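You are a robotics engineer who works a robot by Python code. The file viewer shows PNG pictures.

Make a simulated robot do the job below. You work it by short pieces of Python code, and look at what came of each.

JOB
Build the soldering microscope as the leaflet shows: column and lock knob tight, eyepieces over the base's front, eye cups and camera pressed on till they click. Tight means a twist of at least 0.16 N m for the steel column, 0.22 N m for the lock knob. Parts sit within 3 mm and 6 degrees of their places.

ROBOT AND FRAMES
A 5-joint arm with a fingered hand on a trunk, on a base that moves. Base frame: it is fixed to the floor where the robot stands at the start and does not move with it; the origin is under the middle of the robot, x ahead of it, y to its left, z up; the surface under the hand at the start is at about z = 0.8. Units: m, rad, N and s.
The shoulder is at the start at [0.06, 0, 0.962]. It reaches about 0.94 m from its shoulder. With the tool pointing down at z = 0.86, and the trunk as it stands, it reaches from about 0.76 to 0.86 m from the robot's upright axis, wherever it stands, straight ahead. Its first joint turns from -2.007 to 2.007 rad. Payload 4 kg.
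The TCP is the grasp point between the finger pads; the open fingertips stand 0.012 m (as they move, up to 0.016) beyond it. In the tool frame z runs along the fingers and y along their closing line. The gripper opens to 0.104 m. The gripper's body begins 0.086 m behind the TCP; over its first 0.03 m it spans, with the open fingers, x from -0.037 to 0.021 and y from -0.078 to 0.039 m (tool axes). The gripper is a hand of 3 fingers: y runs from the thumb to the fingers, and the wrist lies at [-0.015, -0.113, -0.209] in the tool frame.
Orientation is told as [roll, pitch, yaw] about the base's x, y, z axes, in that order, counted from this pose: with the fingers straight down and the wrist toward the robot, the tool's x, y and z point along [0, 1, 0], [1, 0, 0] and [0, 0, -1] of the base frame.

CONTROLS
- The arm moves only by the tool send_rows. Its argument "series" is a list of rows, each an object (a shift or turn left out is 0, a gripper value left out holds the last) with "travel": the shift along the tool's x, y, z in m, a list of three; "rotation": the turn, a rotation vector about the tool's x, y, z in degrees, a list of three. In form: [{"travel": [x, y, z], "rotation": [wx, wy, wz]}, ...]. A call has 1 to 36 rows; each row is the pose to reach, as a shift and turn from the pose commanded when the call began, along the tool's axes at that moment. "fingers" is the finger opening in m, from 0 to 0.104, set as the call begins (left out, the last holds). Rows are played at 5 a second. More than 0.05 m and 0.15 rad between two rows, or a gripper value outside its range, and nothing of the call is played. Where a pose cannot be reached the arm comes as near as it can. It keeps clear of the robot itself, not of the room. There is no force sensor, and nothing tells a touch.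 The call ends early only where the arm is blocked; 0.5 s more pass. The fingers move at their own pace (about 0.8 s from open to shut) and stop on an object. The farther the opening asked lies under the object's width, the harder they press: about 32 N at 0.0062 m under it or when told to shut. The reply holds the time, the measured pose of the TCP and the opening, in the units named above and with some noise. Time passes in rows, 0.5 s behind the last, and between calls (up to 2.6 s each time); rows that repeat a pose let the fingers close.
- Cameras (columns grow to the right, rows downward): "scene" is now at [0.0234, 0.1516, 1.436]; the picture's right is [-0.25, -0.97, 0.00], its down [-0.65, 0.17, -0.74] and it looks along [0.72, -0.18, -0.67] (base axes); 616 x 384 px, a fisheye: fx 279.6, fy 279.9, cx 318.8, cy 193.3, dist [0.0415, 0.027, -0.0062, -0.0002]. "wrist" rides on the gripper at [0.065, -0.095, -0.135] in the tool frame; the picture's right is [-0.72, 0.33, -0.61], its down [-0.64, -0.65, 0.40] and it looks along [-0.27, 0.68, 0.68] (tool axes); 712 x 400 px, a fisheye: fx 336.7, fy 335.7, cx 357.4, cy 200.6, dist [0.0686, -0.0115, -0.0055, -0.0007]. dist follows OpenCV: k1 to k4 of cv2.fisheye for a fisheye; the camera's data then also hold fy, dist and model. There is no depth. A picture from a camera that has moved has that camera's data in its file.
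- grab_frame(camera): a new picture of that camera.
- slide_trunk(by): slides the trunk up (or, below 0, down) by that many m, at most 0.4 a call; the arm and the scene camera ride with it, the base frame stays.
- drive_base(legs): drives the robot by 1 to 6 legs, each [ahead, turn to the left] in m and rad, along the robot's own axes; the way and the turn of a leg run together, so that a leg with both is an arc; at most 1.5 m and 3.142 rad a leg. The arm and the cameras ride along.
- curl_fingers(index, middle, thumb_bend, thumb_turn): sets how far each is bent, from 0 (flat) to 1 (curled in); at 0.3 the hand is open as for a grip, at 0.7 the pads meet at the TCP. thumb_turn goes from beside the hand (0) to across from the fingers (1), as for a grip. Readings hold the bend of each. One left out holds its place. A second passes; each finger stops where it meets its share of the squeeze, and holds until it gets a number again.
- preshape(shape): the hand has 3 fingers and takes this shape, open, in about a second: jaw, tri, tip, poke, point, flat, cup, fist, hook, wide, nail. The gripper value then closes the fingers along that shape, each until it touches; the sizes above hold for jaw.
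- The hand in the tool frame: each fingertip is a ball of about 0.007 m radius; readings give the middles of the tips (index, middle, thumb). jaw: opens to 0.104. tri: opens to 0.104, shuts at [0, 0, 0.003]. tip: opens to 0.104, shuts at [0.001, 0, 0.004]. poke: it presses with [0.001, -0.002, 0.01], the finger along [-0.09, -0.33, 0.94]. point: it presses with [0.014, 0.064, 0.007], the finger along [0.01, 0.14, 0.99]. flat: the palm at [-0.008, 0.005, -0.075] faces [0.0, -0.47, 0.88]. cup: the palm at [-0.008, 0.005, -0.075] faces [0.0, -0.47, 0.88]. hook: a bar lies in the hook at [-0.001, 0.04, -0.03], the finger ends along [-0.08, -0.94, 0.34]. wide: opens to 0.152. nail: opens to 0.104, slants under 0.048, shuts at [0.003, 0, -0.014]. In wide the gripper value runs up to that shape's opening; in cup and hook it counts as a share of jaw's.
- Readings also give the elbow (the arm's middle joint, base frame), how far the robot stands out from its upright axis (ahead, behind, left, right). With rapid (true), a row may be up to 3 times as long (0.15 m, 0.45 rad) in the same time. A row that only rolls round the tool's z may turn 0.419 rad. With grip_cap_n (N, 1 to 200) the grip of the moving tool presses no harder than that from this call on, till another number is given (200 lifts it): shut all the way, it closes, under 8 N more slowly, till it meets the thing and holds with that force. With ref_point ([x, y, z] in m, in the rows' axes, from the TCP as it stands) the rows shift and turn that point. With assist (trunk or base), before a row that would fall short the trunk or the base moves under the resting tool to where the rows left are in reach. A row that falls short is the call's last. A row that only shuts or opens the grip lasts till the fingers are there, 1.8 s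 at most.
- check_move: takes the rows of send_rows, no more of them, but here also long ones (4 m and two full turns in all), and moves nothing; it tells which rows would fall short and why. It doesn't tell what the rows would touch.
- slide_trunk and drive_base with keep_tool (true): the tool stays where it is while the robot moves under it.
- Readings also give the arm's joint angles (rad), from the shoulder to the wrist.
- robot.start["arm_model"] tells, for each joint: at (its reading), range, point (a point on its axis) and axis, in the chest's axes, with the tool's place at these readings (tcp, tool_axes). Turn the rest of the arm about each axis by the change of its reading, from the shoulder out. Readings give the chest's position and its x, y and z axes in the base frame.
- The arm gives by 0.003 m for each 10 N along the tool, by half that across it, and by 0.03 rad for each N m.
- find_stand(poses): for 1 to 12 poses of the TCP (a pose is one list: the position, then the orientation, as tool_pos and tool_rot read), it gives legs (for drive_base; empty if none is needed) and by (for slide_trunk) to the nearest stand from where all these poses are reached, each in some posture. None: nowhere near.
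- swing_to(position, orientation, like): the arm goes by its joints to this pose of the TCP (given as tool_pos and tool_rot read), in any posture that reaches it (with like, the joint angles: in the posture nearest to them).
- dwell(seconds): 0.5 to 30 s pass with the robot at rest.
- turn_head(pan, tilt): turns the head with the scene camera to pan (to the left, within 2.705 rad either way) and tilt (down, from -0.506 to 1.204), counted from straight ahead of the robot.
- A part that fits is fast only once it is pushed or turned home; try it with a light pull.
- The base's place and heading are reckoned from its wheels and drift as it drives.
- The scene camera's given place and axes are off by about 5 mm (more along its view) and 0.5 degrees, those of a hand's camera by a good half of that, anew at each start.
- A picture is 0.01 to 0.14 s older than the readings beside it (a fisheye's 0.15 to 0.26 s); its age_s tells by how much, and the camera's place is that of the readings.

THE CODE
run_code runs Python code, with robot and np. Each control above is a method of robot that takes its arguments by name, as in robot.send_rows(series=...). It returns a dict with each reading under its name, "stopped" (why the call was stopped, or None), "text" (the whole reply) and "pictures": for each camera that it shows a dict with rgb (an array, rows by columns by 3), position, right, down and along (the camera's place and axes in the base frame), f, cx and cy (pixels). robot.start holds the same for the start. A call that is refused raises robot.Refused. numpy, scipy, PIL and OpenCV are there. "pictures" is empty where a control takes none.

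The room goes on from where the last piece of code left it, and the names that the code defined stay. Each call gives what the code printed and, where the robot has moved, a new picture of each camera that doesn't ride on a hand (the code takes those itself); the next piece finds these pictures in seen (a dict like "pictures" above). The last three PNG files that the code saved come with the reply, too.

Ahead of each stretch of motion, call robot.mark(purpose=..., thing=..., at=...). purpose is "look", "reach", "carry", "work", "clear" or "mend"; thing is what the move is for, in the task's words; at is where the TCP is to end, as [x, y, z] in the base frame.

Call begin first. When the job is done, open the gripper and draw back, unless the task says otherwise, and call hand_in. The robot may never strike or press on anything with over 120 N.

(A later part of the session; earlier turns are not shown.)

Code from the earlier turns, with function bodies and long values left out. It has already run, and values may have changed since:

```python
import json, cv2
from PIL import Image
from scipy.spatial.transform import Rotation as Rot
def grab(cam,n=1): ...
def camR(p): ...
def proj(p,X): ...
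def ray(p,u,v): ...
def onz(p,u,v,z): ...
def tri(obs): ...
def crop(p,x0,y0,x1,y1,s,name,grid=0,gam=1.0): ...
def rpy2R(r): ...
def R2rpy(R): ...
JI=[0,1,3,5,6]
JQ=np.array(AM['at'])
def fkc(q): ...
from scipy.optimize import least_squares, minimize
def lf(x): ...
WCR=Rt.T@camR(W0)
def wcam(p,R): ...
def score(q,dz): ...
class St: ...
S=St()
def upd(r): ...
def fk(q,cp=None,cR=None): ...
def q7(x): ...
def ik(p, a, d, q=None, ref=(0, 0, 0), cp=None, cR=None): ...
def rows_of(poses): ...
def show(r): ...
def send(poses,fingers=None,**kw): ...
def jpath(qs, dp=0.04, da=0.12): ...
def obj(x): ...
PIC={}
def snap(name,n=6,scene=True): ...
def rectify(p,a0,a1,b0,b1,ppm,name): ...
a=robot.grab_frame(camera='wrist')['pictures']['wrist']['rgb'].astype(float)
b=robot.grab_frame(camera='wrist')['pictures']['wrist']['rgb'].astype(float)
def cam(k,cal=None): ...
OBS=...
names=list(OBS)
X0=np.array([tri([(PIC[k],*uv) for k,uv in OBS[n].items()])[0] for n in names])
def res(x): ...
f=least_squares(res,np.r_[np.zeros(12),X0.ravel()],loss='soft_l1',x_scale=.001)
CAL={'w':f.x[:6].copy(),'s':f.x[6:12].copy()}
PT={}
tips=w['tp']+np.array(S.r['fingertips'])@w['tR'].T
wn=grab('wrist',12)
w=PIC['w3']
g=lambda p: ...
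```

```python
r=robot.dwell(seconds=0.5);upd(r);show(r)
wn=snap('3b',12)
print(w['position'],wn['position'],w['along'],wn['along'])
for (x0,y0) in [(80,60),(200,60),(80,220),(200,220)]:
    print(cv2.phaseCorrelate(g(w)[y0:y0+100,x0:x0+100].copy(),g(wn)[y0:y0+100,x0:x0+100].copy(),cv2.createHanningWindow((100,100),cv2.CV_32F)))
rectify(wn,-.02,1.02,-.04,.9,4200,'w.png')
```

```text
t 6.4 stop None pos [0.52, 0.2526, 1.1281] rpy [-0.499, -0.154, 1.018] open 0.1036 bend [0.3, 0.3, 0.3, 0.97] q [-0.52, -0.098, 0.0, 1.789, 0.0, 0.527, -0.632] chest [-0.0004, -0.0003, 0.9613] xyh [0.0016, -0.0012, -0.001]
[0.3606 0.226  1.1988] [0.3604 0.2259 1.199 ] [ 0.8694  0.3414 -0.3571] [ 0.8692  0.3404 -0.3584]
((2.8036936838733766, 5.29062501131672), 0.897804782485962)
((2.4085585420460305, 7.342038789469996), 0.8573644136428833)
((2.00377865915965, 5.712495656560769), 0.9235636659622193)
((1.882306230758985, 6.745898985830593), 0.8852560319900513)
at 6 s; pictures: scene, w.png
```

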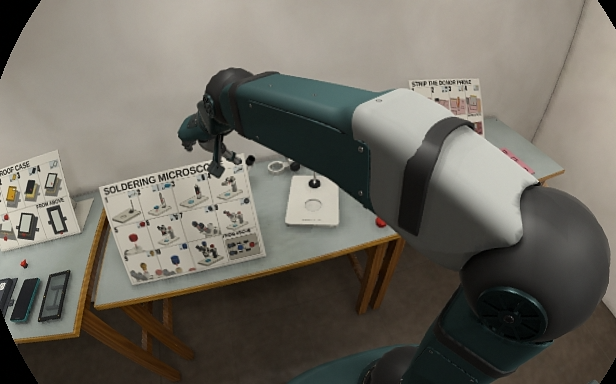

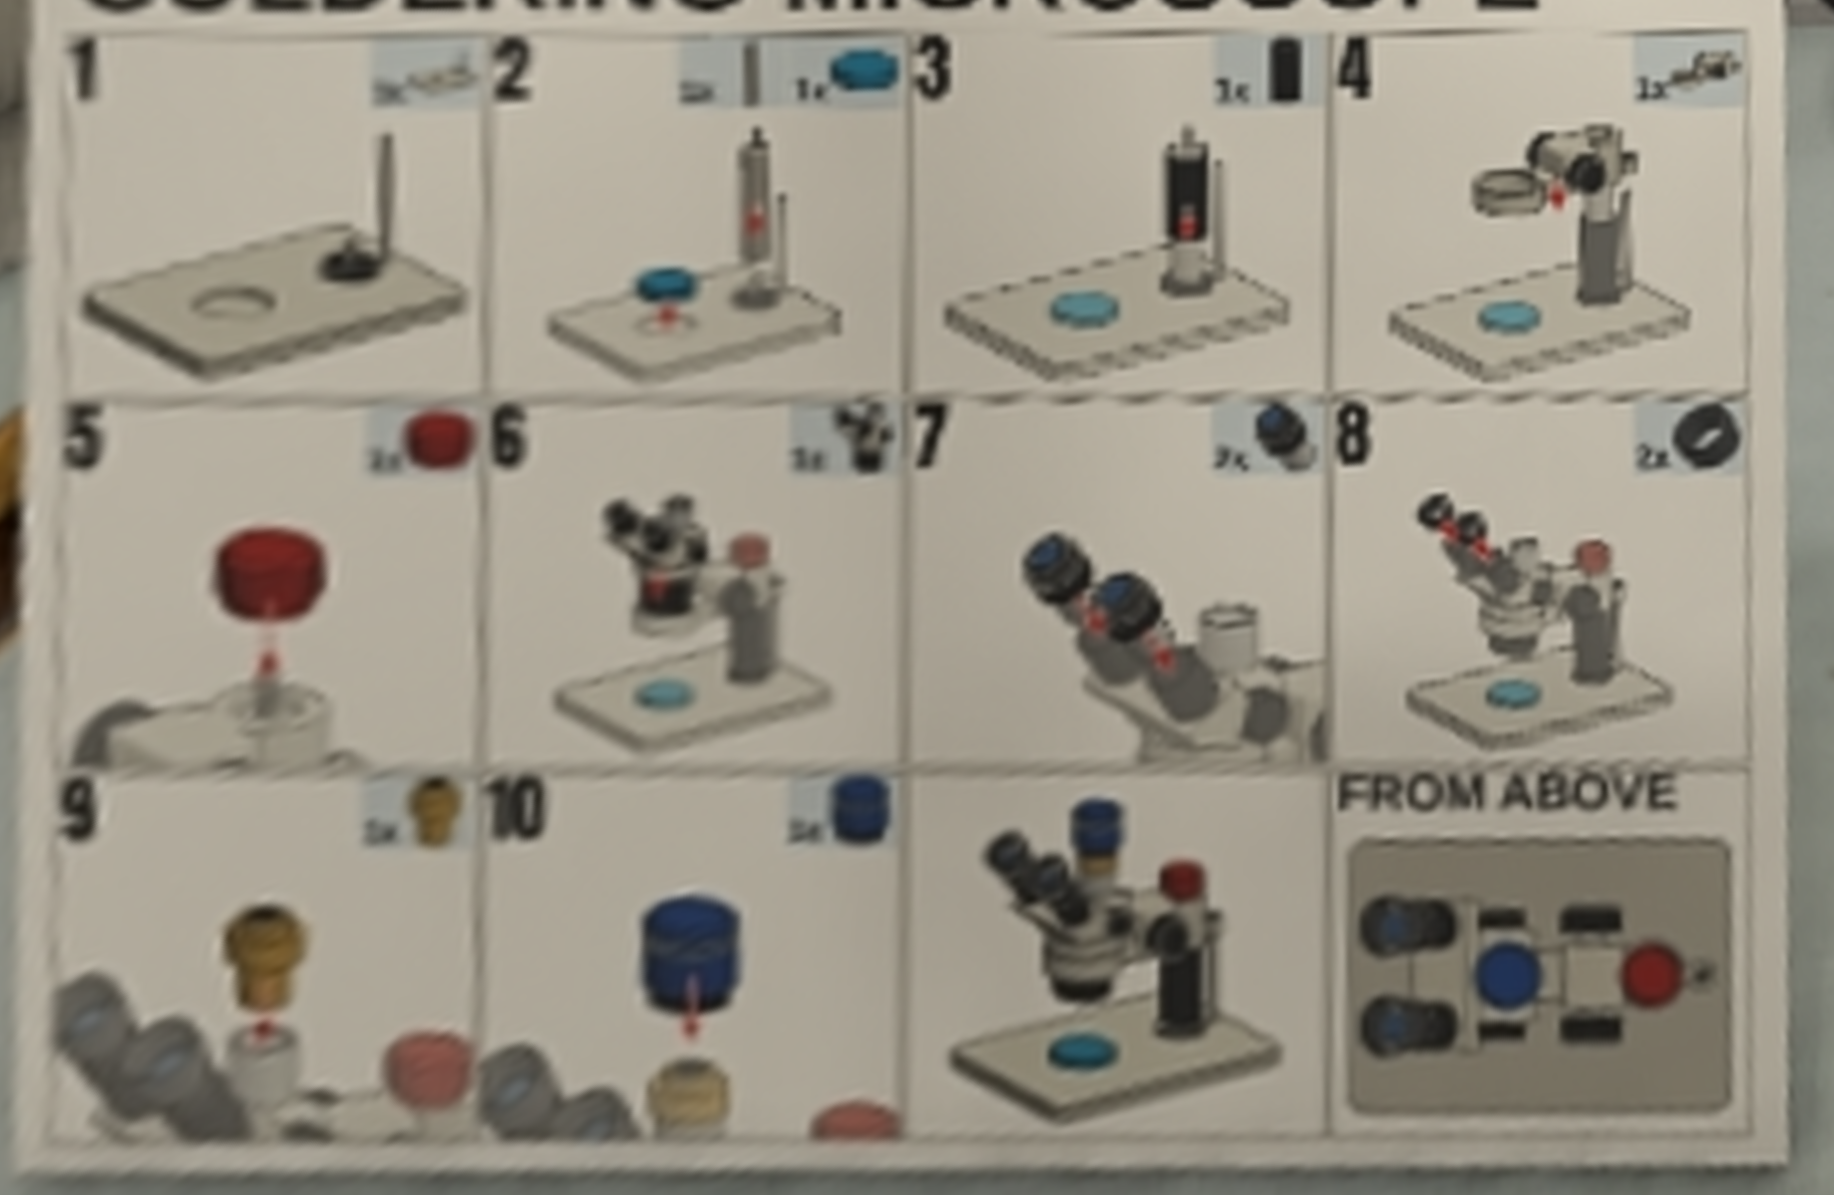

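```python
def lagcam(k,dq,cal):
    p=cam(k,cal);q=PIC[k]['q'];a,Ra=fk(q);b,Rb=fk(q-q7(dq));D=Rb@Ra.T
    M=D@camR(p);p.update(position=b+D@(p['position']-a),right=M[:,0],down=M[:,1],along=M[:,2]);return p
for n in OBS:
    if 'w3' in OBS[n]: OBS[n].pop('w3')
crop(PIC['w3b'],40,0,340,400,4,'a.png',10)
OBS['TR']['w3b']=(308,347);OBS['BR']['w3b']=(53.5,331.5);OBS['TL']['w3b']=(310,18);OBS['BL']['w3b']=(113.5,29.5)
d1=(PIC['w1']['q']-JQ)[JI];d2=(PIC['w2']['q']-PIC['w1']['q'])[JI]
def cams(x):
    cal={'w':x[:6],'s':x[6:12]};cs={k:cam(k,cal) for k in ['w0','w3b','s0']}
    cs['w1']=lagcam('w1',d1*x[12]+x[14:19],cal);cs['w2']=lagcam('w2',d2*x[13]+x[19:24],cal);return cs
def res(x):
    X=x[25:].reshape(-1,3);cs=cams(x);r=[]
    for n,Xi in zip(names,X):
        for k,uv in OBS[n].items(): r+=list((proj(cs[k],Xi)[0]-uv)/(.4 if k!='w3b' else 1))
        if n in('spotA','spotB','screw'): r.append((Xi[2]-x[24])/.001)
    return np.r_[r,x[:3]/.003,x[3:6]/.005,x[6:9]/.005,x[9:12]/.009,x[14:24]/.002]
f=least_squares(res,np.r_[np.zeros(24),.76,X0.ravel()],loss='soft_l1',x_scale=.001)
CAL={'w':f.x[:6].copy(),'s':f.x[6:12].copy()};print(CAL,f.x[12:25],np.sqrt(np.diag(np.linalg.inv(f.jac.T@f.jac)))[:25]);CS=cams(f.x)
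for n in names:
    X,e_=tri([(CS[k],*uv) for k,uv in OBS[n].items()]);PT[n]=X;print(n,X,np.array(e_).ravel())
w=PIC['w3b'];tips=w['tp']+np.array(S.r['fingertips'])@w['tR'].T;print(proj(w,tips),proj(cam('w3b'),tips))
```

```text
{'w': array([ 0.0002, -0.0003, -0.0001,  0.0001, -0.0005, -0.0005]), 's': array([-0.0009,  0.002 , -0.0017, -0.0108,  0.0024,  0.0033])} [ 0.0396  0.0307  0.0001  0.0002  0.0004  0.      0.0004 -0.0017 -0.      0.      0.0001  0.0013  0.7525] [0.0022 0.0022 0.0026 0.0037 0.0034 0.0035 0.0036 0.0037 0.0039 0.0041 0.004  0.0042 0.0062 0.0068 0.0019 0.0015 0.0016 0.0017 0.0018 0.0024 0.0017 0.0016
 0.0018 0.0023 0.005 ]
collar [ 0.9194 -0.0069  0.7991] [ 0.1 -0.2  0.1  0.3 -0.1  0.1]
lug [ 0.924  -0.0386  0.7681] [ 0.  -0.1 -0.   0. ]
ring [0.91   0.0989 0.771 ] [-0.1 -0.1  0.1  0.   0.   0.1]
rodtop [ 0.8021 -0.0324  0.8689] [ 0.   0.6  0.3 -0.  -0.2 -0. ]
studtop [ 0.7663 -0.0216  0.7953] [-0. -0.  0.  0.]
recess [0.666  0.008  0.7709] [ 0.  -0.1 -0.2 -0.2  0.1 -0. ]
spotA [0.8268 0.0656 0.7523] [-0. -0.  0.  0.]
spotB [0.7953 0.1532 0.7516] [-0.1  0.2  0.3 -0.1]
screw [ 0.9783 -0.1939  0.7528] [-0.1  0.1 -0.1 -0.2  0.1  0. ]
ep1 [ 0.831  -0.1685  0.7967] [ 0.  -0.3 -0.1  0.1  0.   0.1]
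tube [ 0.6354 -0.1783  0.8267] [-0.4  0.2  0.6 -0.3  0.   0.2]
knob [ 0.5422 -0.1891  0.7676] [-0.2 -0.3 -0.   0.1  0.1  0.1]
camtop [ 0.9361 -0.1369  0.7894] [ 0.1  0.2 -0.1  0.2 -0.1 -0.1]
TR [0.6608 0.1967 1.019 ] [ 0.1  0.6 -0.4  0.1  0.1  0.6]
BR [0.5164 0.1867 0.7431] [ 0.6 -0.4 -0.6 -1.8]
TL [0.6346 0.6213 1.0187] [-0.  0. -0. -0.]
BL [0.4811 0.6108 0.7566] [-0.1 -0.  -0.2  0.1]
tubeL [0.8056 0.2188 0.8643] [ 0.1 -0.2 -0.2  0.1]
tubeR [0.8643 0.189  0.858 ] [ 0.2  0.2 -0.3 -0.2  0.  -0.1]
[[371.1956 191.3366]
 [388.8446 206.9159]
 [300.4848 370.5329]] [[370.9727 191.8056]
 [388.6215 207.3738]
 [300.0606 370.9586]]
at 6 s; pictures: a.png
```

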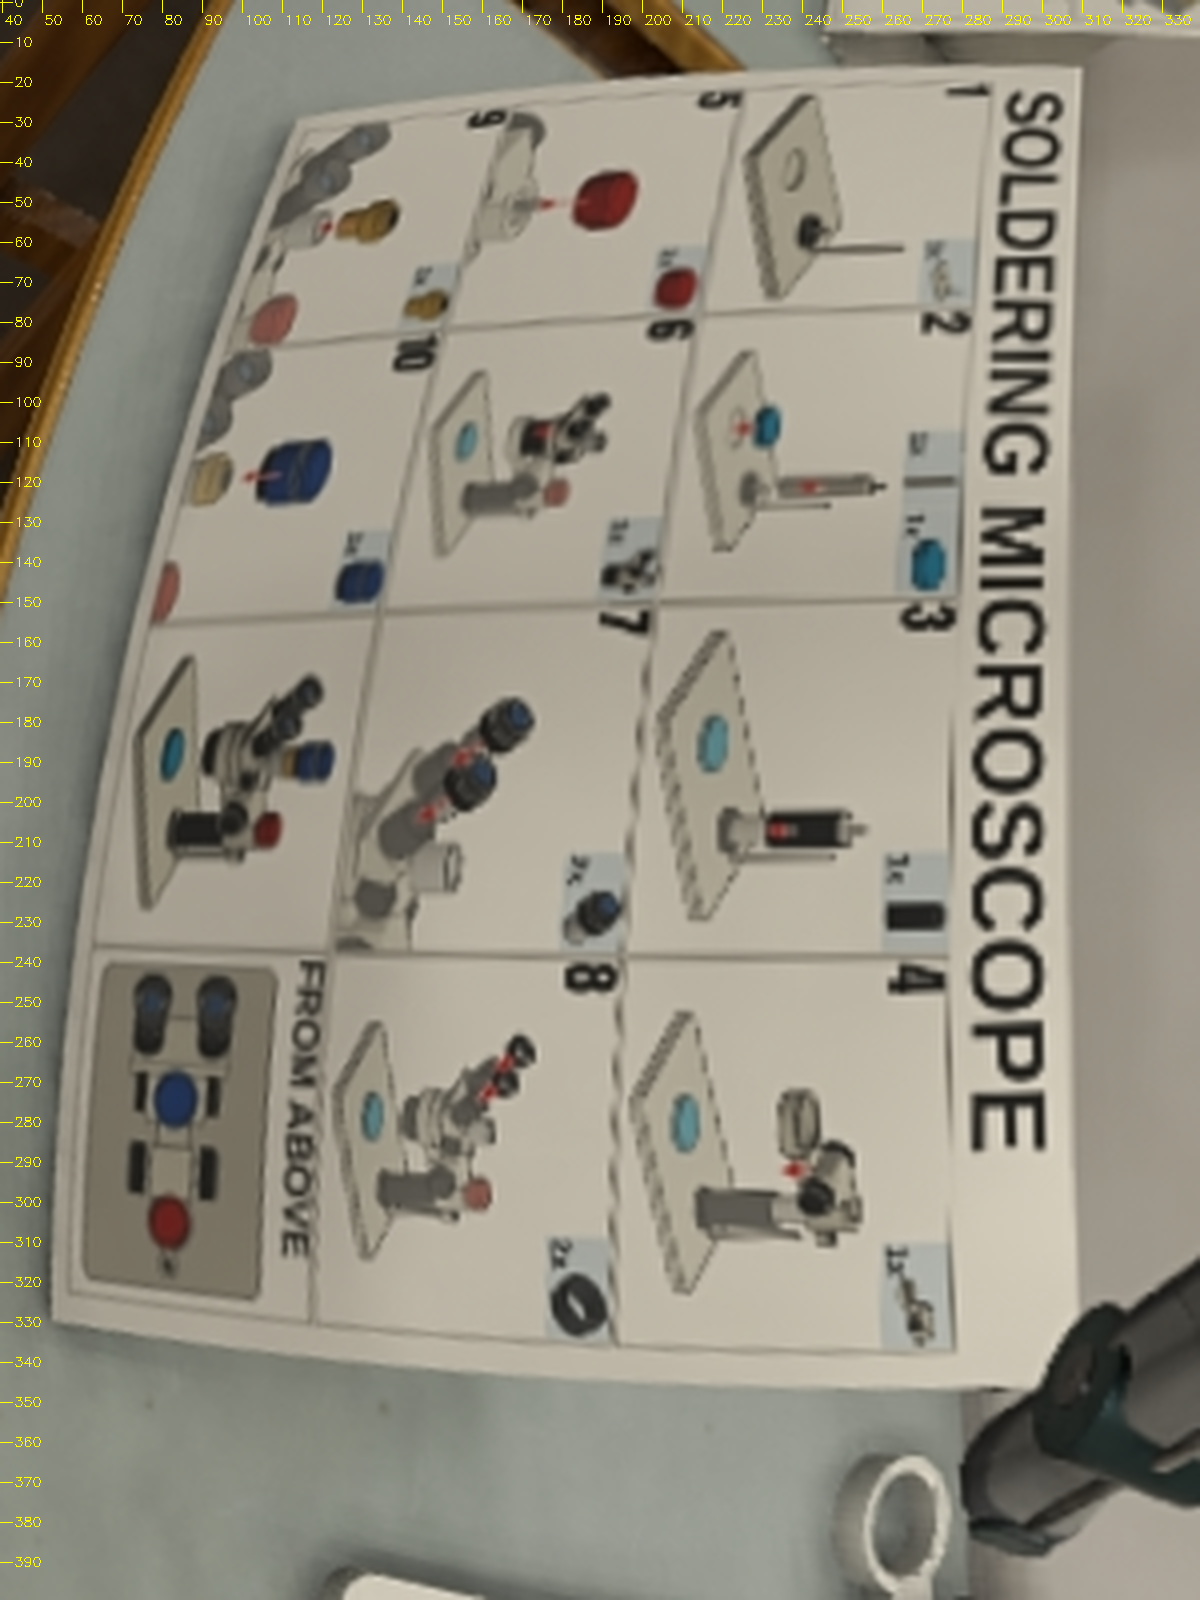

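```python
print(S.r['stands out'])
def ride(r):
    # the commanded pose rides along with trunk and base
    p0=S.cR.T@(S.Cp-S.cp);R_=S.cR.T@S.CR;upd(r);S.Cp=S.cp+S.cR@p0;S.CR=S.cR@R_;show(r)
    print('  err mm',((S.p-S.Cp)*1000).round(1))
    if r['stopped']:print(r['text'])
robot.mark(purpose='reach',thing='steel column',at=[0.77,0.37,1.37])
ride(robot.slide_trunk(by=0.25))
s=grab('scene',8);PIC['s4']=s;crop(s,100,130,420,330,5.5,'a.png',10);
```

```text
[0.573, 0.286, 0.326, 0.326]
t 9.8 stop None pos [0.5201, 0.2542, 1.3754] rpy [-0.494, -0.154, 1.018] open 0.1036 bend [0.3, 0.3, 0.3, 0.97] q [-0.52, -0.099, 0.0, 1.785, 0.0, 0.532, -0.63] chest [0.0004, 0.0009, 1.2084] xyh [0.0016, -0.0012, -0.001]
  err mm [-1.5  1.3  0.9]
at 10 s; pictures: scene, a.png
```

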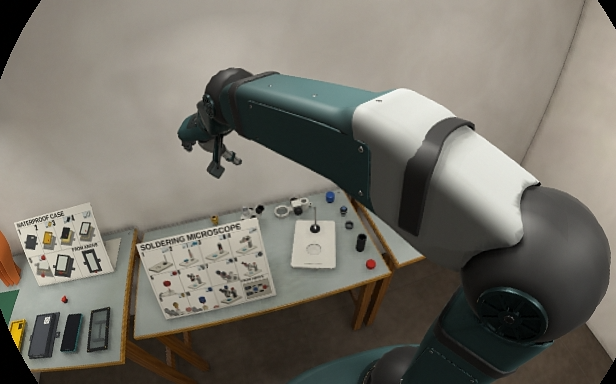

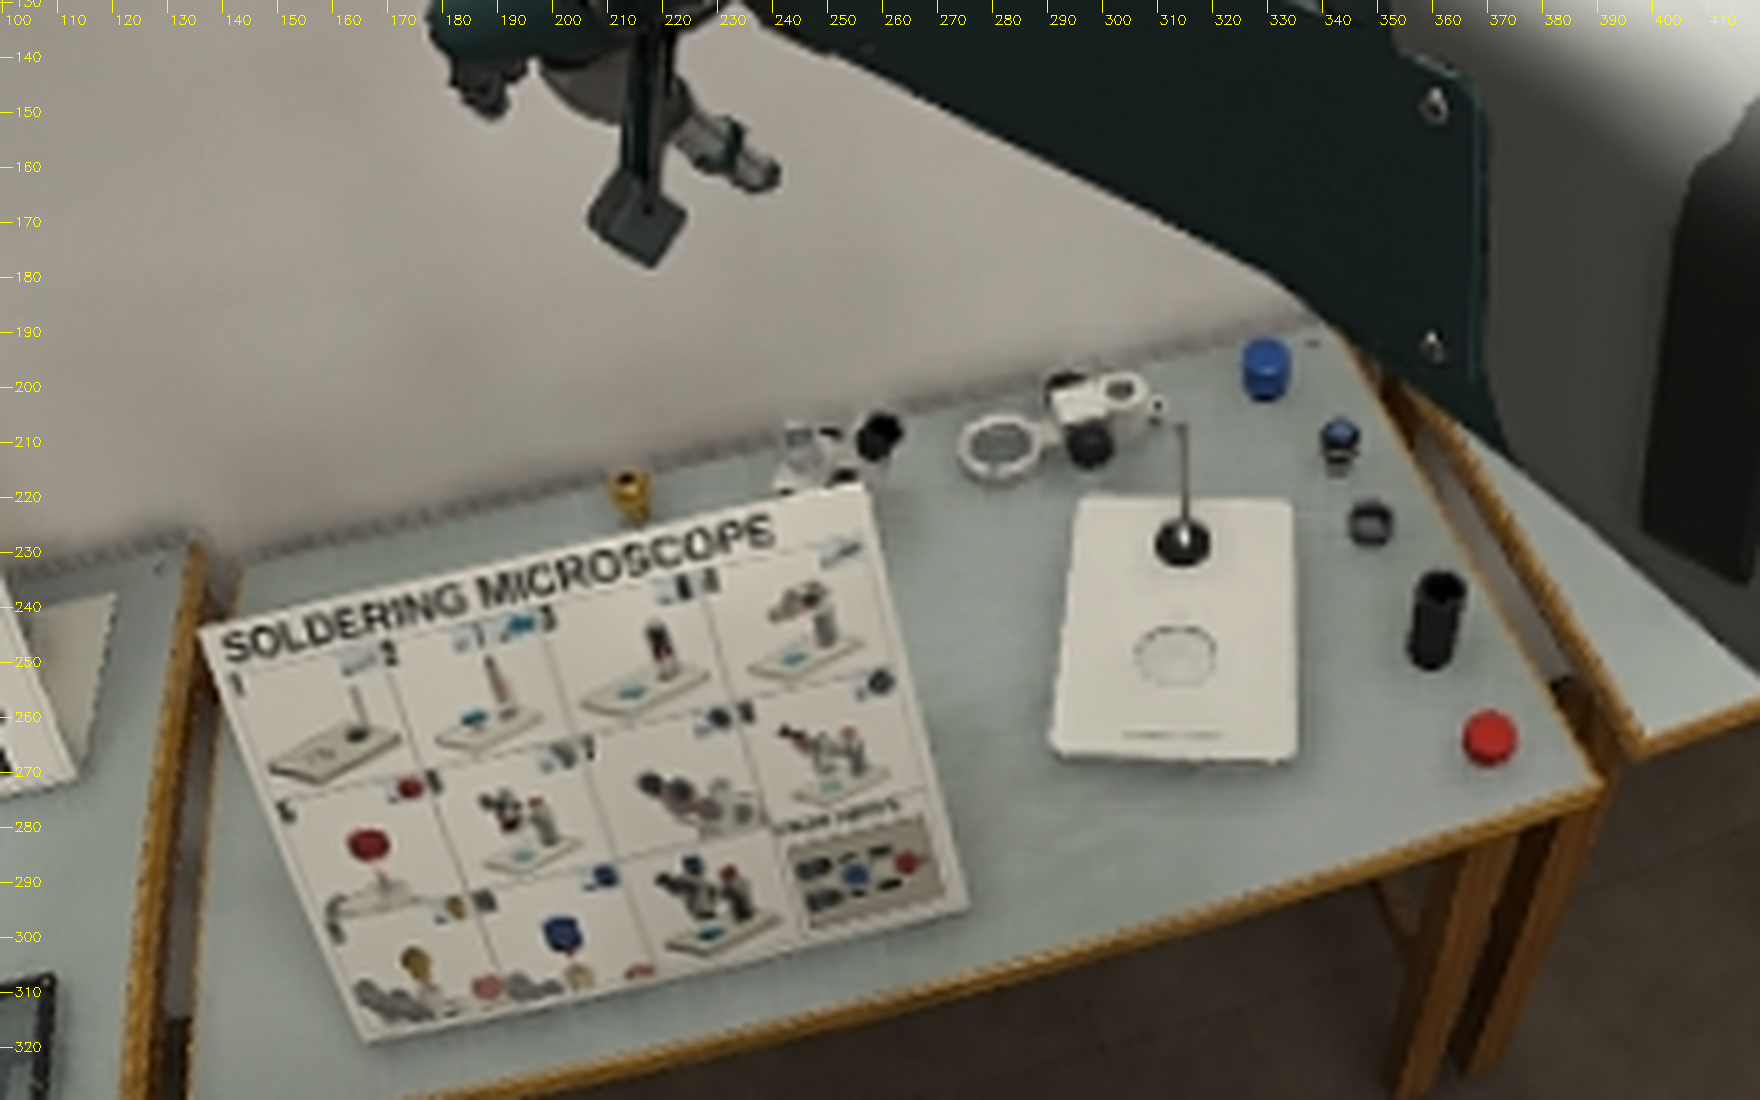

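```python
c=cam('s0')
print('leg R',onz(c,361,313,0),'leg2',onz(c,376,308,0),'leg L',onz(c,190,359,0))
for z in (.15,.2,.25,.3,.35):
    P=np.array([onz(c,u,v,z) for u,v in [(288,383),(305,370),(330,358),(360,350),(390,346)]]);print(z,P[:,:2].ravel(),np.hypot(P[:,0],P[:,1]))
print([onz(c,u,v,.7525) for u,v in [(405,231),(95,305),(344.5,146)]])
crop(PIC['s0'],240,220,460,384,6,'a.png',10,gam=.6);
```

```text
leg R [ 0.5449 -0.2163  0.    ] leg2 [ 0.5488 -0.3054  0.    ] leg L [0.4806 0.7152 0.    ]
0.15 [ 0.2525  0.229   0.2924  0.1454  0.3182  0.0262  0.3165 -0.1133  0.2918 -0.251 ] [0.3409 0.3266 0.3193 0.3362 0.3849]
0.2 [ 0.2435  0.2261  0.2819  0.1457  0.3066  0.0311  0.3051 -0.1029  0.2813 -0.2353] [0.3322 0.3173 0.3082 0.322  0.3667]
0.25 [ 0.2345  0.2231  0.2713  0.146   0.2951  0.0361  0.2936 -0.0926  0.2708 -0.2196] [0.3237 0.3081 0.2973 0.3078 0.3486]
0.3 [ 0.2255  0.2202  0.2608  0.1463  0.2835  0.041   0.2821 -0.0822  0.2602 -0.2039] [0.3151 0.299  0.2865 0.2938 0.3306]
0.35 [ 0.2165  0.2172  0.2502  0.1466  0.272   0.0459  0.2706 -0.0719  0.2497 -0.1881] [0.3067 0.29   0.2758 0.28   0.3127]
[array([ 0.4906, -0.2555,  0.7525]), array([0.4278, 0.7389, 0.7525]), array([ 1.0038, -0.2192,  0.7525])]
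at 10 s; pictures: a.png
```

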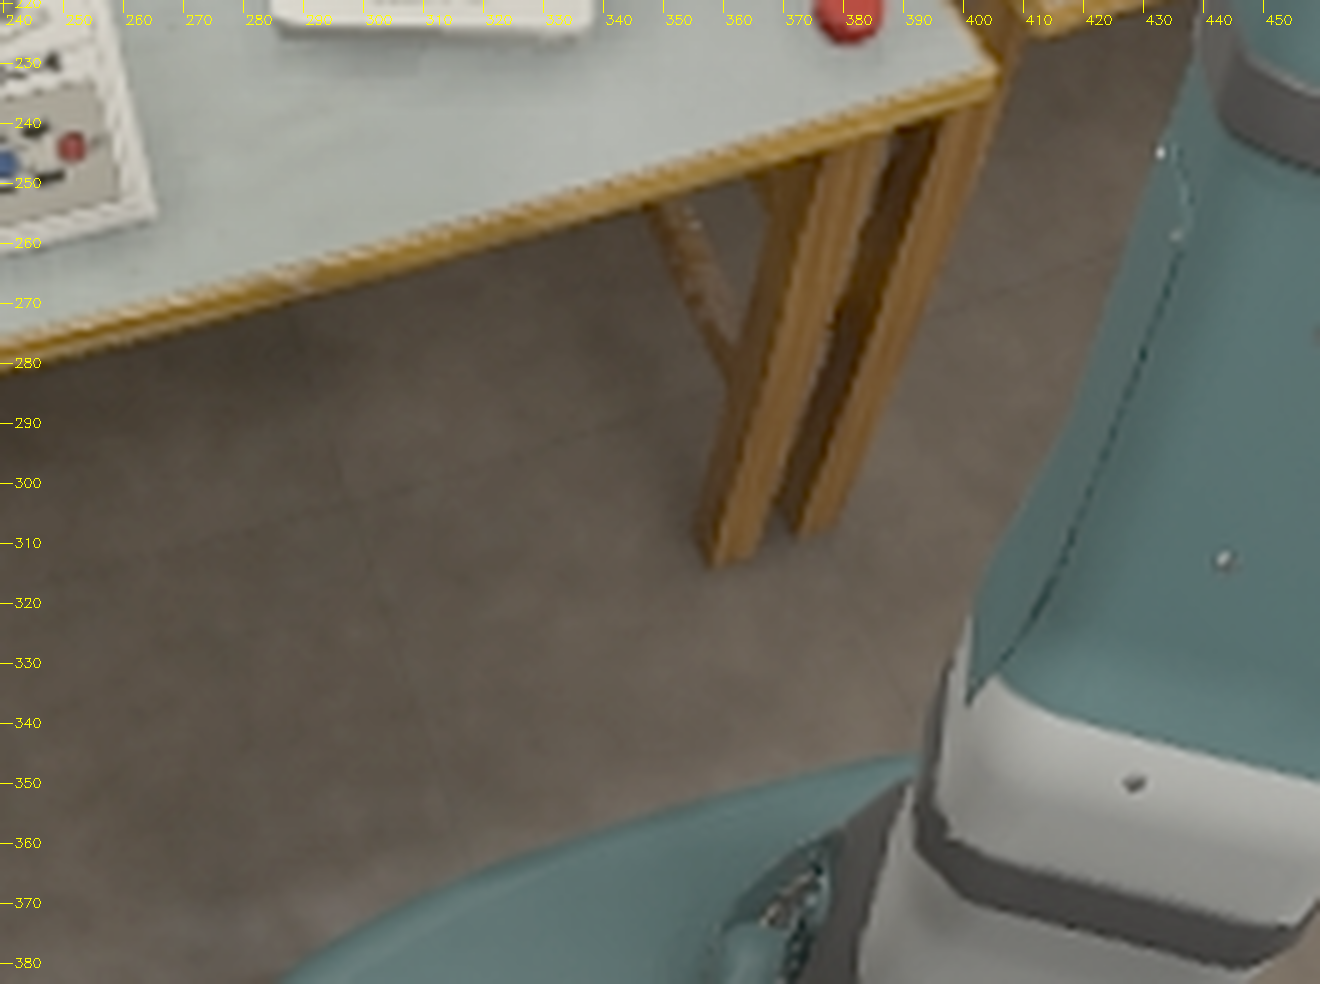

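```python
robot.mark(purpose='reach',thing='steel column',at=[0.77,0.39,1.375])
ride(robot.drive_base(legs=[[0.15,1.0],[0.15,-1.0]]))
def settle():
    r=robot.dwell(seconds=0.5);upd(r)
settle();show(S.r)
w=snap('5',10);crop(PIC['s5'],80,150,420,384,5.3,'a.png',10);
```

```text
t 15.6 stop None pos [0.7708, 0.4006, 1.3774] rpy [-0.497, -0.151, 1.029] open 0.1036 bend [0.3, 0.3, 0.3, 0.97] q [-0.52, -0.101, 0.0, 1.784, 0.0, 0.536, -0.632] chest [0.2529, 0.1412, 1.2091] xyh [0.2532, 0.1411, 0.013]
  err mm [0.2 0.1 2.2]
t 16.1 stop None pos [0.7705, 0.401, 1.3774] rpy [-0.497, -0.151, 1.029] open 0.1036 bend [0.3, 0.3, 0.3, 0.97] q [-0.52, -0.101, 0.0, 1.784, 0.0, 0.536, -0.632] chest [0.2527, 0.1412, 1.2091] xyh [0.2531, 0.1411, 0.014]
at 16 s; pictures: scene, w.png, a.png
```

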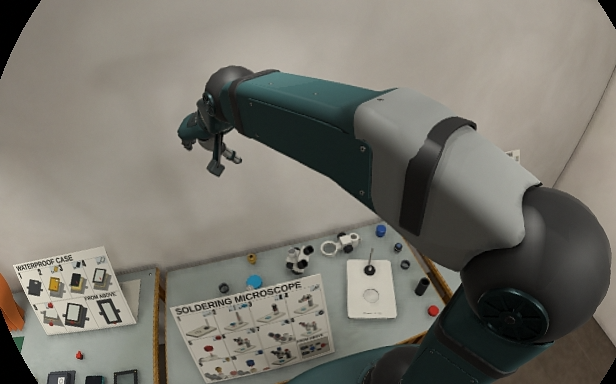

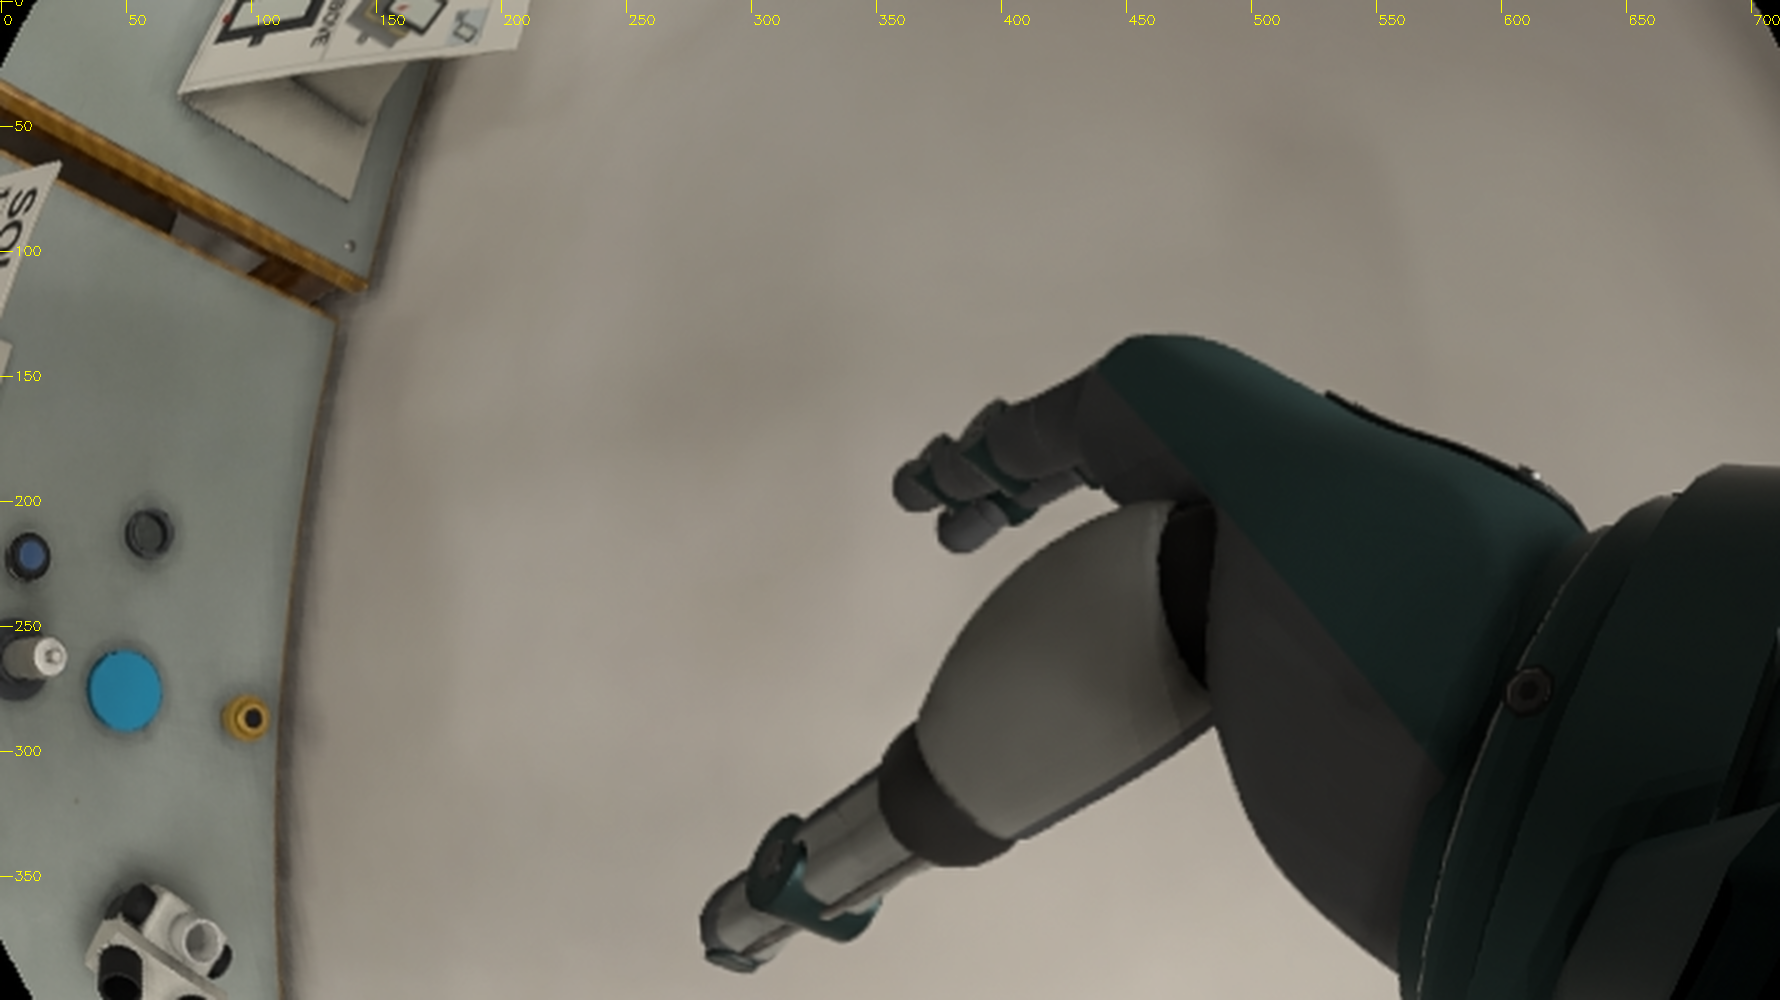

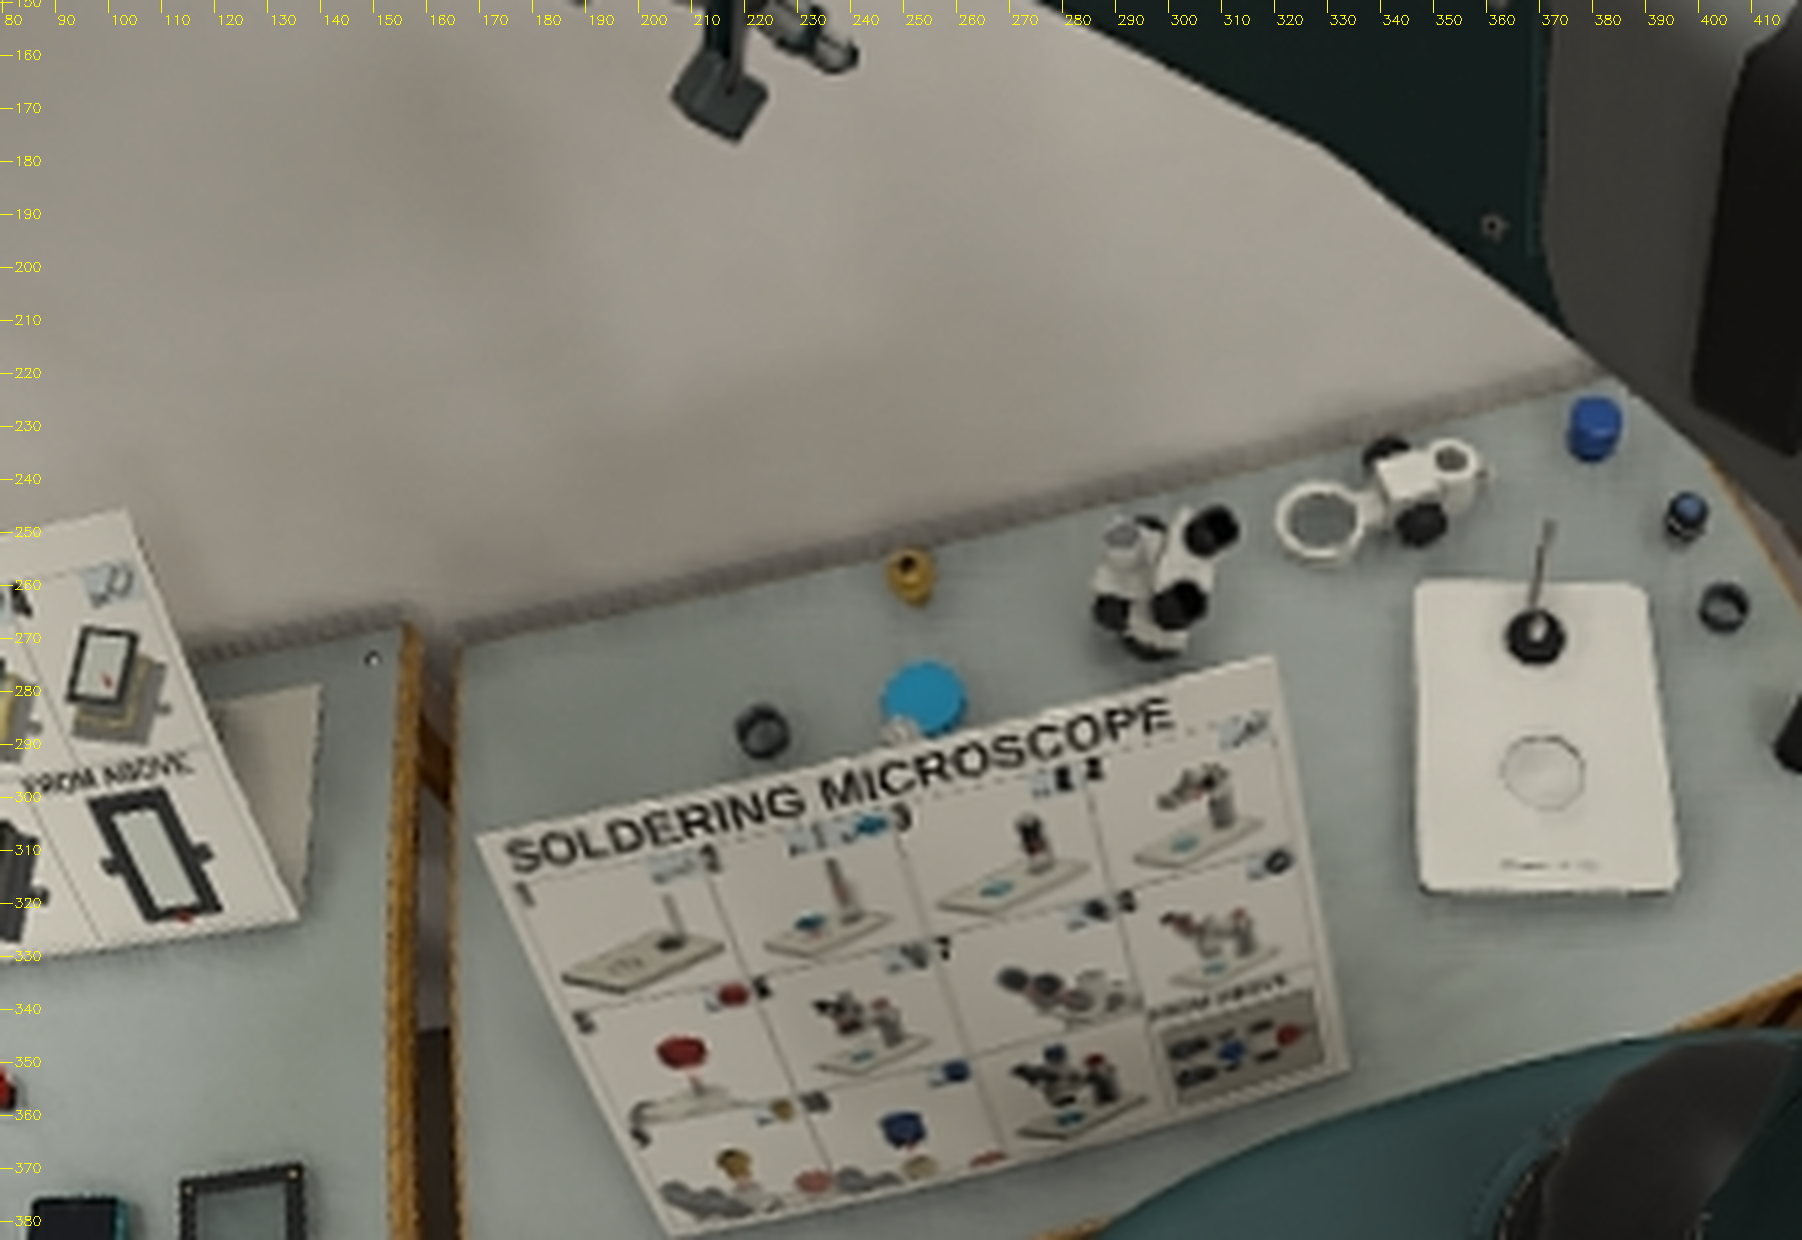

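```python
from scipy.spatial import ConvexHull
from scipy.ndimage import map_coordinates, gaussian_filter
def rays(p,uv):
    uv=np.atleast_2d(uv);x=(uv[:,0]-p['cx'])/p['f'];y=(uv[:,1]-p['cy'])/p['fy'];td=np.maximum(np.hypot(x,y),1e-12);th=td.copy();k=p['dist']
    for i in range(8):
        th=th-(th*(1+k[0]*th**2+k[1]*th**4+k[2]*th**6+k[3]*th**8)-td)/(1+3*k[0]*th**2+5*k[1]*th**4+7*k[2]*th**6+9*k[3]*th**8)
    return np.stack([np.sin(th)*x/td,np.sin(th)*y/td,np.cos(th)],1)   # camera axes
def basis(a):
    a=np.array(a,float);a=a/np.linalg.norm(a);u=np.cross(a,[0,1,0] if abs(a[1])<.9 else [1,0,0]);u/=np.linalg.norm(u);return u,np.cross(a,u),a
TT=np.linspace(0,2*np.pi,48,endpoint=False)
UP=np.array([0,0,1.])
def circ(c,r,a=UP):
    u,v,a=basis(a);return np.array(c,float)+r*(np.outer(np.cos(TT),u)+np.outer(np.sin(TT),v))
def rev(c,prof,a=UP):
    a=np.array(a,float);a=a/np.linalg.norm(a);return np.vstack([circ(np.array(c,float)+a*s,r,a) for s,r in prof])
def hull2(p,X,V=None):
    c=(X-p['position'])@camR(p)
    if V is None:
        m=c/np.linalg.norm(c,axis=1)[:,None];V=np.array(basis(m.mean(0))).T
    c=c@V;xy=c[:,:2]/c[:,2:];h=xy[ConvexHull(xy).vertices]
    e=np.roll(h,-1,0)-h;L=np.linalg.norm(e,axis=1);n=np.stack([e[:,1],-e[:,0]],1)/L[:,None]
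    return h,n,L,V
def toimg(p,xy,V): return proj(p,p['position']+np.c_[xy,np.ones(len(xy))]@V.T@camR(p).T)
def contour(p,X,step=1.2):
    h,n,L,V=hull2(p,X);s=np.r_[0,np.cumsum(L)];t=np.arange(0,s[-1],step/p['f']);i=np.searchsorted(s,t,'right')-1
    xy=h[i]+(np.roll(h,-1,0)-h)[i]*((t-s[i])/L[i])[:,None];uv=toimg(p,xy,V)
    tg=toimg(p,xy+1e-4*np.c_[-n[i,1],n[i,0]],V)-uv;N=np.c_[tg[:,1],-tg[:,0]];N/=np.linalg.norm(N,axis=1)[:,None]
    N*=np.sign(((toimg(p,xy+1e-4*n[i],V)-uv)*N).sum(1))[:,None]
    return uv,N,V
def sdist(p,X,rc,V=None):
    h,n,L,V=hull2(p,X,V);c=rc@V;m=c[:,:2]/np.maximum(c[:,2:],1e-3)
    return (m@n.T-(h*n).sum(1)).max(1)*p['f']
def edges(p,X,pol,W=3,thr=4,ang=None,excl=(),occ=(),only=None):
    uv,N,V=contour(p,X);ok=(uv[:,0]>2)&(uv[:,0]<p['rgb'].shape[1]-3)&(uv[:,1]>2)&(uv[:,1]<p['rgb'].shape[0]-3)
    if ang is not None:   # outward normal's direction in the picture, degrees, 0 = right, 90 = down
        A=np.degrees(np.arctan2(N[:,1],N[:,0]));ok&=np.any([((A-a)%360)<=(b-a) for a,b in np.atleast_2d(ang)],0)
    for poly in excl: ok&=np.array([cv2.pointPolygonTest(np.array(poly,np.float32),(float(u),float(v)),False)<0 for u,v in uv])
    if only is not None: ok&=np.array([cv2.pointPolygonTest(np.array(only,np.float32),(float(u),float(v)),False)>0 for u,v in uv])
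    for O in occ: ok&=sdist(p,O,rays(p,uv))>1.5
    uv=uv[ok];N=N[ok]
    if not len(uv): return uv,V
    t=np.arange(-W-.75,W+.76,.25);T=np.c_[-N[:,1],N[:,0]];im=p['rgb'].astype(np.float32);pr=0
    for o in(-.7,0,.7):
        Q=(uv[:,None]+t[None,:,None]*N[:,None]+o*T[:,None]).astype(np.float32);pr=pr+cv2.remap(im,Q[...,0],Q[...,1],cv2.INTER_CUBIC)/3
    G=(pr[:,6:]-pr[:,:-6])/1.5;t=t[3:-3]
    g={'d':lambda:G.mean(2),'b':lambda:-G.mean(2),'c':lambda:np.linalg.norm(G,axis=2)/1.732}[pol]() if isinstance(pol,str) else -G@(np.array(pol)/np.linalg.norm(pol))
    j=np.argmax(g*np.exp(-.5*(t/(1.2*W))**2),1);I=np.arange(len(j));jj=np.clip(j,1,len(t)-2)
    for _ in range(3): jj=np.clip(jj+(g[I,jj+1]>g[I,jj])*1-((g[I,jj-1]>g[I,jj])&(g[I,jj+1]<=g[I,jj]))*1,1,len(t)-2)
    a,b,c=g[I,jj-1],g[I,jj],g[I,jj+1];ok=(b>thr)&(b>=a)&(b>=c);d=t[jj]+.25*np.clip(.5*(a-c)/np.minimum(a-2*b+c,-1e-6),-1,1)
    return (uv+d[:,None]*N)[ok],V
class NS(dict):
    __getattr__=dict.__getitem__
def F(k,fn,pol='c',**kw): return dict(k=k,fn=fn,pol=pol,kw=kw)
def fit(P,feats,Ws=(4,2.5,1.5,1.5),camf=None,extra=None,pr=True,sig=.35):
    # P: name -> (value, sigma); sigma 0 = fixed
    camf=camf or (lambda k,v:cam(k));v=NS({n:a[0] for n,a in P.items()});fr=[n for n in P if P[n][1]>0]
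    x0=np.array([P[n][0] for n in fr],float);sg=np.array([P[n][1] for n in fr],float);x=x0.copy();keys={f['k'] for f in feats}
    def val(x): u=NS(v);u.update(zip(fr,x));return u
    for W in Ws:
        u=val(x);cs={k:camf(k,u) for k in keys};M=[]
        for f in feats:
            kw=dict(f['kw']);kw['occ']=[o(u) for o in kw.get('occ',())];kw['W']=min(W,kw.get('W',9))
            m,V=edges(cs[f['k']],f['fn'](u),f['pol'],**kw);M.append((m,rays(cs[f['k']],m) if len(m) else None,V))
        def rs(x):
            u=val(x);cs={k:camf(k,u) for k in keys}
            return [sdist(cs[f['k']],f['fn'](u),rc,V) if len(m) else np.zeros(0) for f,(m,rc,V) in zip(feats,M)]
        def res(x):
            r=np.concatenate(rs(x));s=sig*max(1,W/2);r=np.sign(r)*np.sqrt(np.log1p((r/s)**2))*.6
            return np.r_[r,(x-x0)/sg,extra(val(x)) if extra else []]
        o=least_squares(lambda z:res(x0+z*1e-3),(x-x0)*1e3,diff_step=None,max_nfev=25,jac='2-point');x=x0+o.x*1e-3
    u=val(x);sd=np.sqrt(np.diag(np.linalg.pinv(o.jac.T@o.jac)))*1e-3;R_=rs(x)
    if pr:
        print('  '.join('%s=%.4f(%.1f)'%(n,u[n],1e3*s) for n,s in zip(fr,sd)))
        print('  fit:',' '.join('%s:%d/%.2f'%(f['k'],len(r),np.median(np.abs(r)) if len(r) else 0) for f,r in zip(feats,R_)))
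    fit.last=(feats,M,{k:camf(k,u) for k in keys},u);return u
def overlay(p,Xs,box,s,name,pts=(),gam=.8,grid=10):
    x0,y0,x1,y1=box;im=crop(p,x0,y0,x1,y1,s,None,grid,gam).copy();cols=[(0,255,0),(255,0,255),(0,255,255),(255,128,0)]
    for i,X in enumerate(Xs):
        X=np.atleast_2d(X);uv=contour(p,X,.5)[0] if len(X)>3 else proj(p,X);Q=((uv-[x0,y0]+.5)*s-.5)
        if len(X)>3: cv2.polylines(im,[(Q*16).astype(np.int32)],True,cols[i%4],1,cv2.LINE_AA,4)
        else:
            for q in Q: cv2.drawMarker(im,tuple(int(round(a)) for a in q),cols[i%4],cv2.MARKER_CROSS,12,1)
    for m in pts:
        for q in (m-[x0,y0]+.5)*s-.5: cv2.circle(im,tuple(int(round(a)) for a in q),1,(255,0,0),-1)
    if name: Image.fromarray(im).save(name)
    return im
def showfit(k,name,s=None,pad=15,box=None,gam=.8,more=()):
    feats,M,cs,u=fit.last;Xs=[f['fn'](u) for f in feats if f['k']==k];p=cs[k]
    if box is None:
        uv=proj(p,np.vstack(Xs));H,W=p['rgb'].shape[:2];box=(max(0,int(uv[:,0].min())-pad),max(0,int(uv[:,1].min())-pad),min(W,int(uv[:,0].max())+pad),min(H,int(uv[:,1].max())+pad))
    s=s or min(12,1300/max(box[2]-box[0],box[3]-box[1]))
    return overlay(p,Xs+list(more),box,s,name,[m[0] for f,m in zip(feats,M) if f['k']==k],gam)
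def side(ims,name):
    H=max(i.shape[0] for i in ims);Image.fromarray(np.hstack([np.pad(i,((0,H-i.shape[0]),(0,6),(0,0))) for i in ims])).save(name)
ZT=.7525
c5=cam('s5');w5=cam('w5')
def px(X,Y,x0=80,y0=150,s=5.3):return ((X+.5)/s-.5+x0,(Y+.5)/s-.5+y0)
for n,uv in dict(collar=px(1451,459),ring=px(1320,517),rodtop=px(1550,523),recess=px(1543,773),camtop=px(1598,412),ep1=px(1688,507),tubeL=px(1187,601),tubeR=px(1219,525)).items():
    print(n,PT[n],onz(c5,*uv,PT[n][2])-PT[n])
for n,a,b in [('col',px(899,735),(20.5,262)),('plate',px(924,696),(50,275.5)),('brass',px(909,565),(101,287)),('cup2',px(762,729),(60,213))]:
    print(n,tri([(c5,*a),(w5,*b)]))
print('ep2',onz(w5,12,221.5,.797))
crop(PIC['w5'],0,190,130,400,7,'a.png',10,gam=.7);
```

```text
collar [ 0.9194 -0.0069  0.7991] [-0.0017 -0.0008  0.    ]
ring [0.91   0.0989 0.771 ] [-0.0004 -0.0019  0.    ]
rodtop [ 0.8021 -0.0324  0.8689] [-0.0056  0.0007  0.    ]
recess [0.666  0.008  0.7709] [-0.0029 -0.0001  0.    ]
camtop [ 0.9361 -0.1369  0.7894] [ 0.0032 -0.0038  0.    ]
ep1 [ 0.831  -0.1685  0.7967] [-0.0029  0.0003  0.    ]
tubeL [0.8056 0.2188 0.8643] [-0.0061  0.0001  0.    ]
tubeR [0.8643 0.189  0.858 ] [-0.0054 -0.0046  0.    ]
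col (array([0.7459, 0.4145, 0.8552]), [array([ 0.3, -0.1]), array([ 0. , -0.8])])
plate (array([0.8311, 0.4097, 0.7549]), [array([-0.1,  0. ]), array([0. , 0.2])])
brass (array([0.9344, 0.4074, 0.7732]), [array([-0.,  0.]), array([0., 0.])])
cup2 (array([0.8277, 0.5295, 0.752 ]), [array([0., 0.]), array([ 0. , -0.1])])
ep2 [0.7295 0.4777 0.797 ]
at 16 s; pictures: a.png
```

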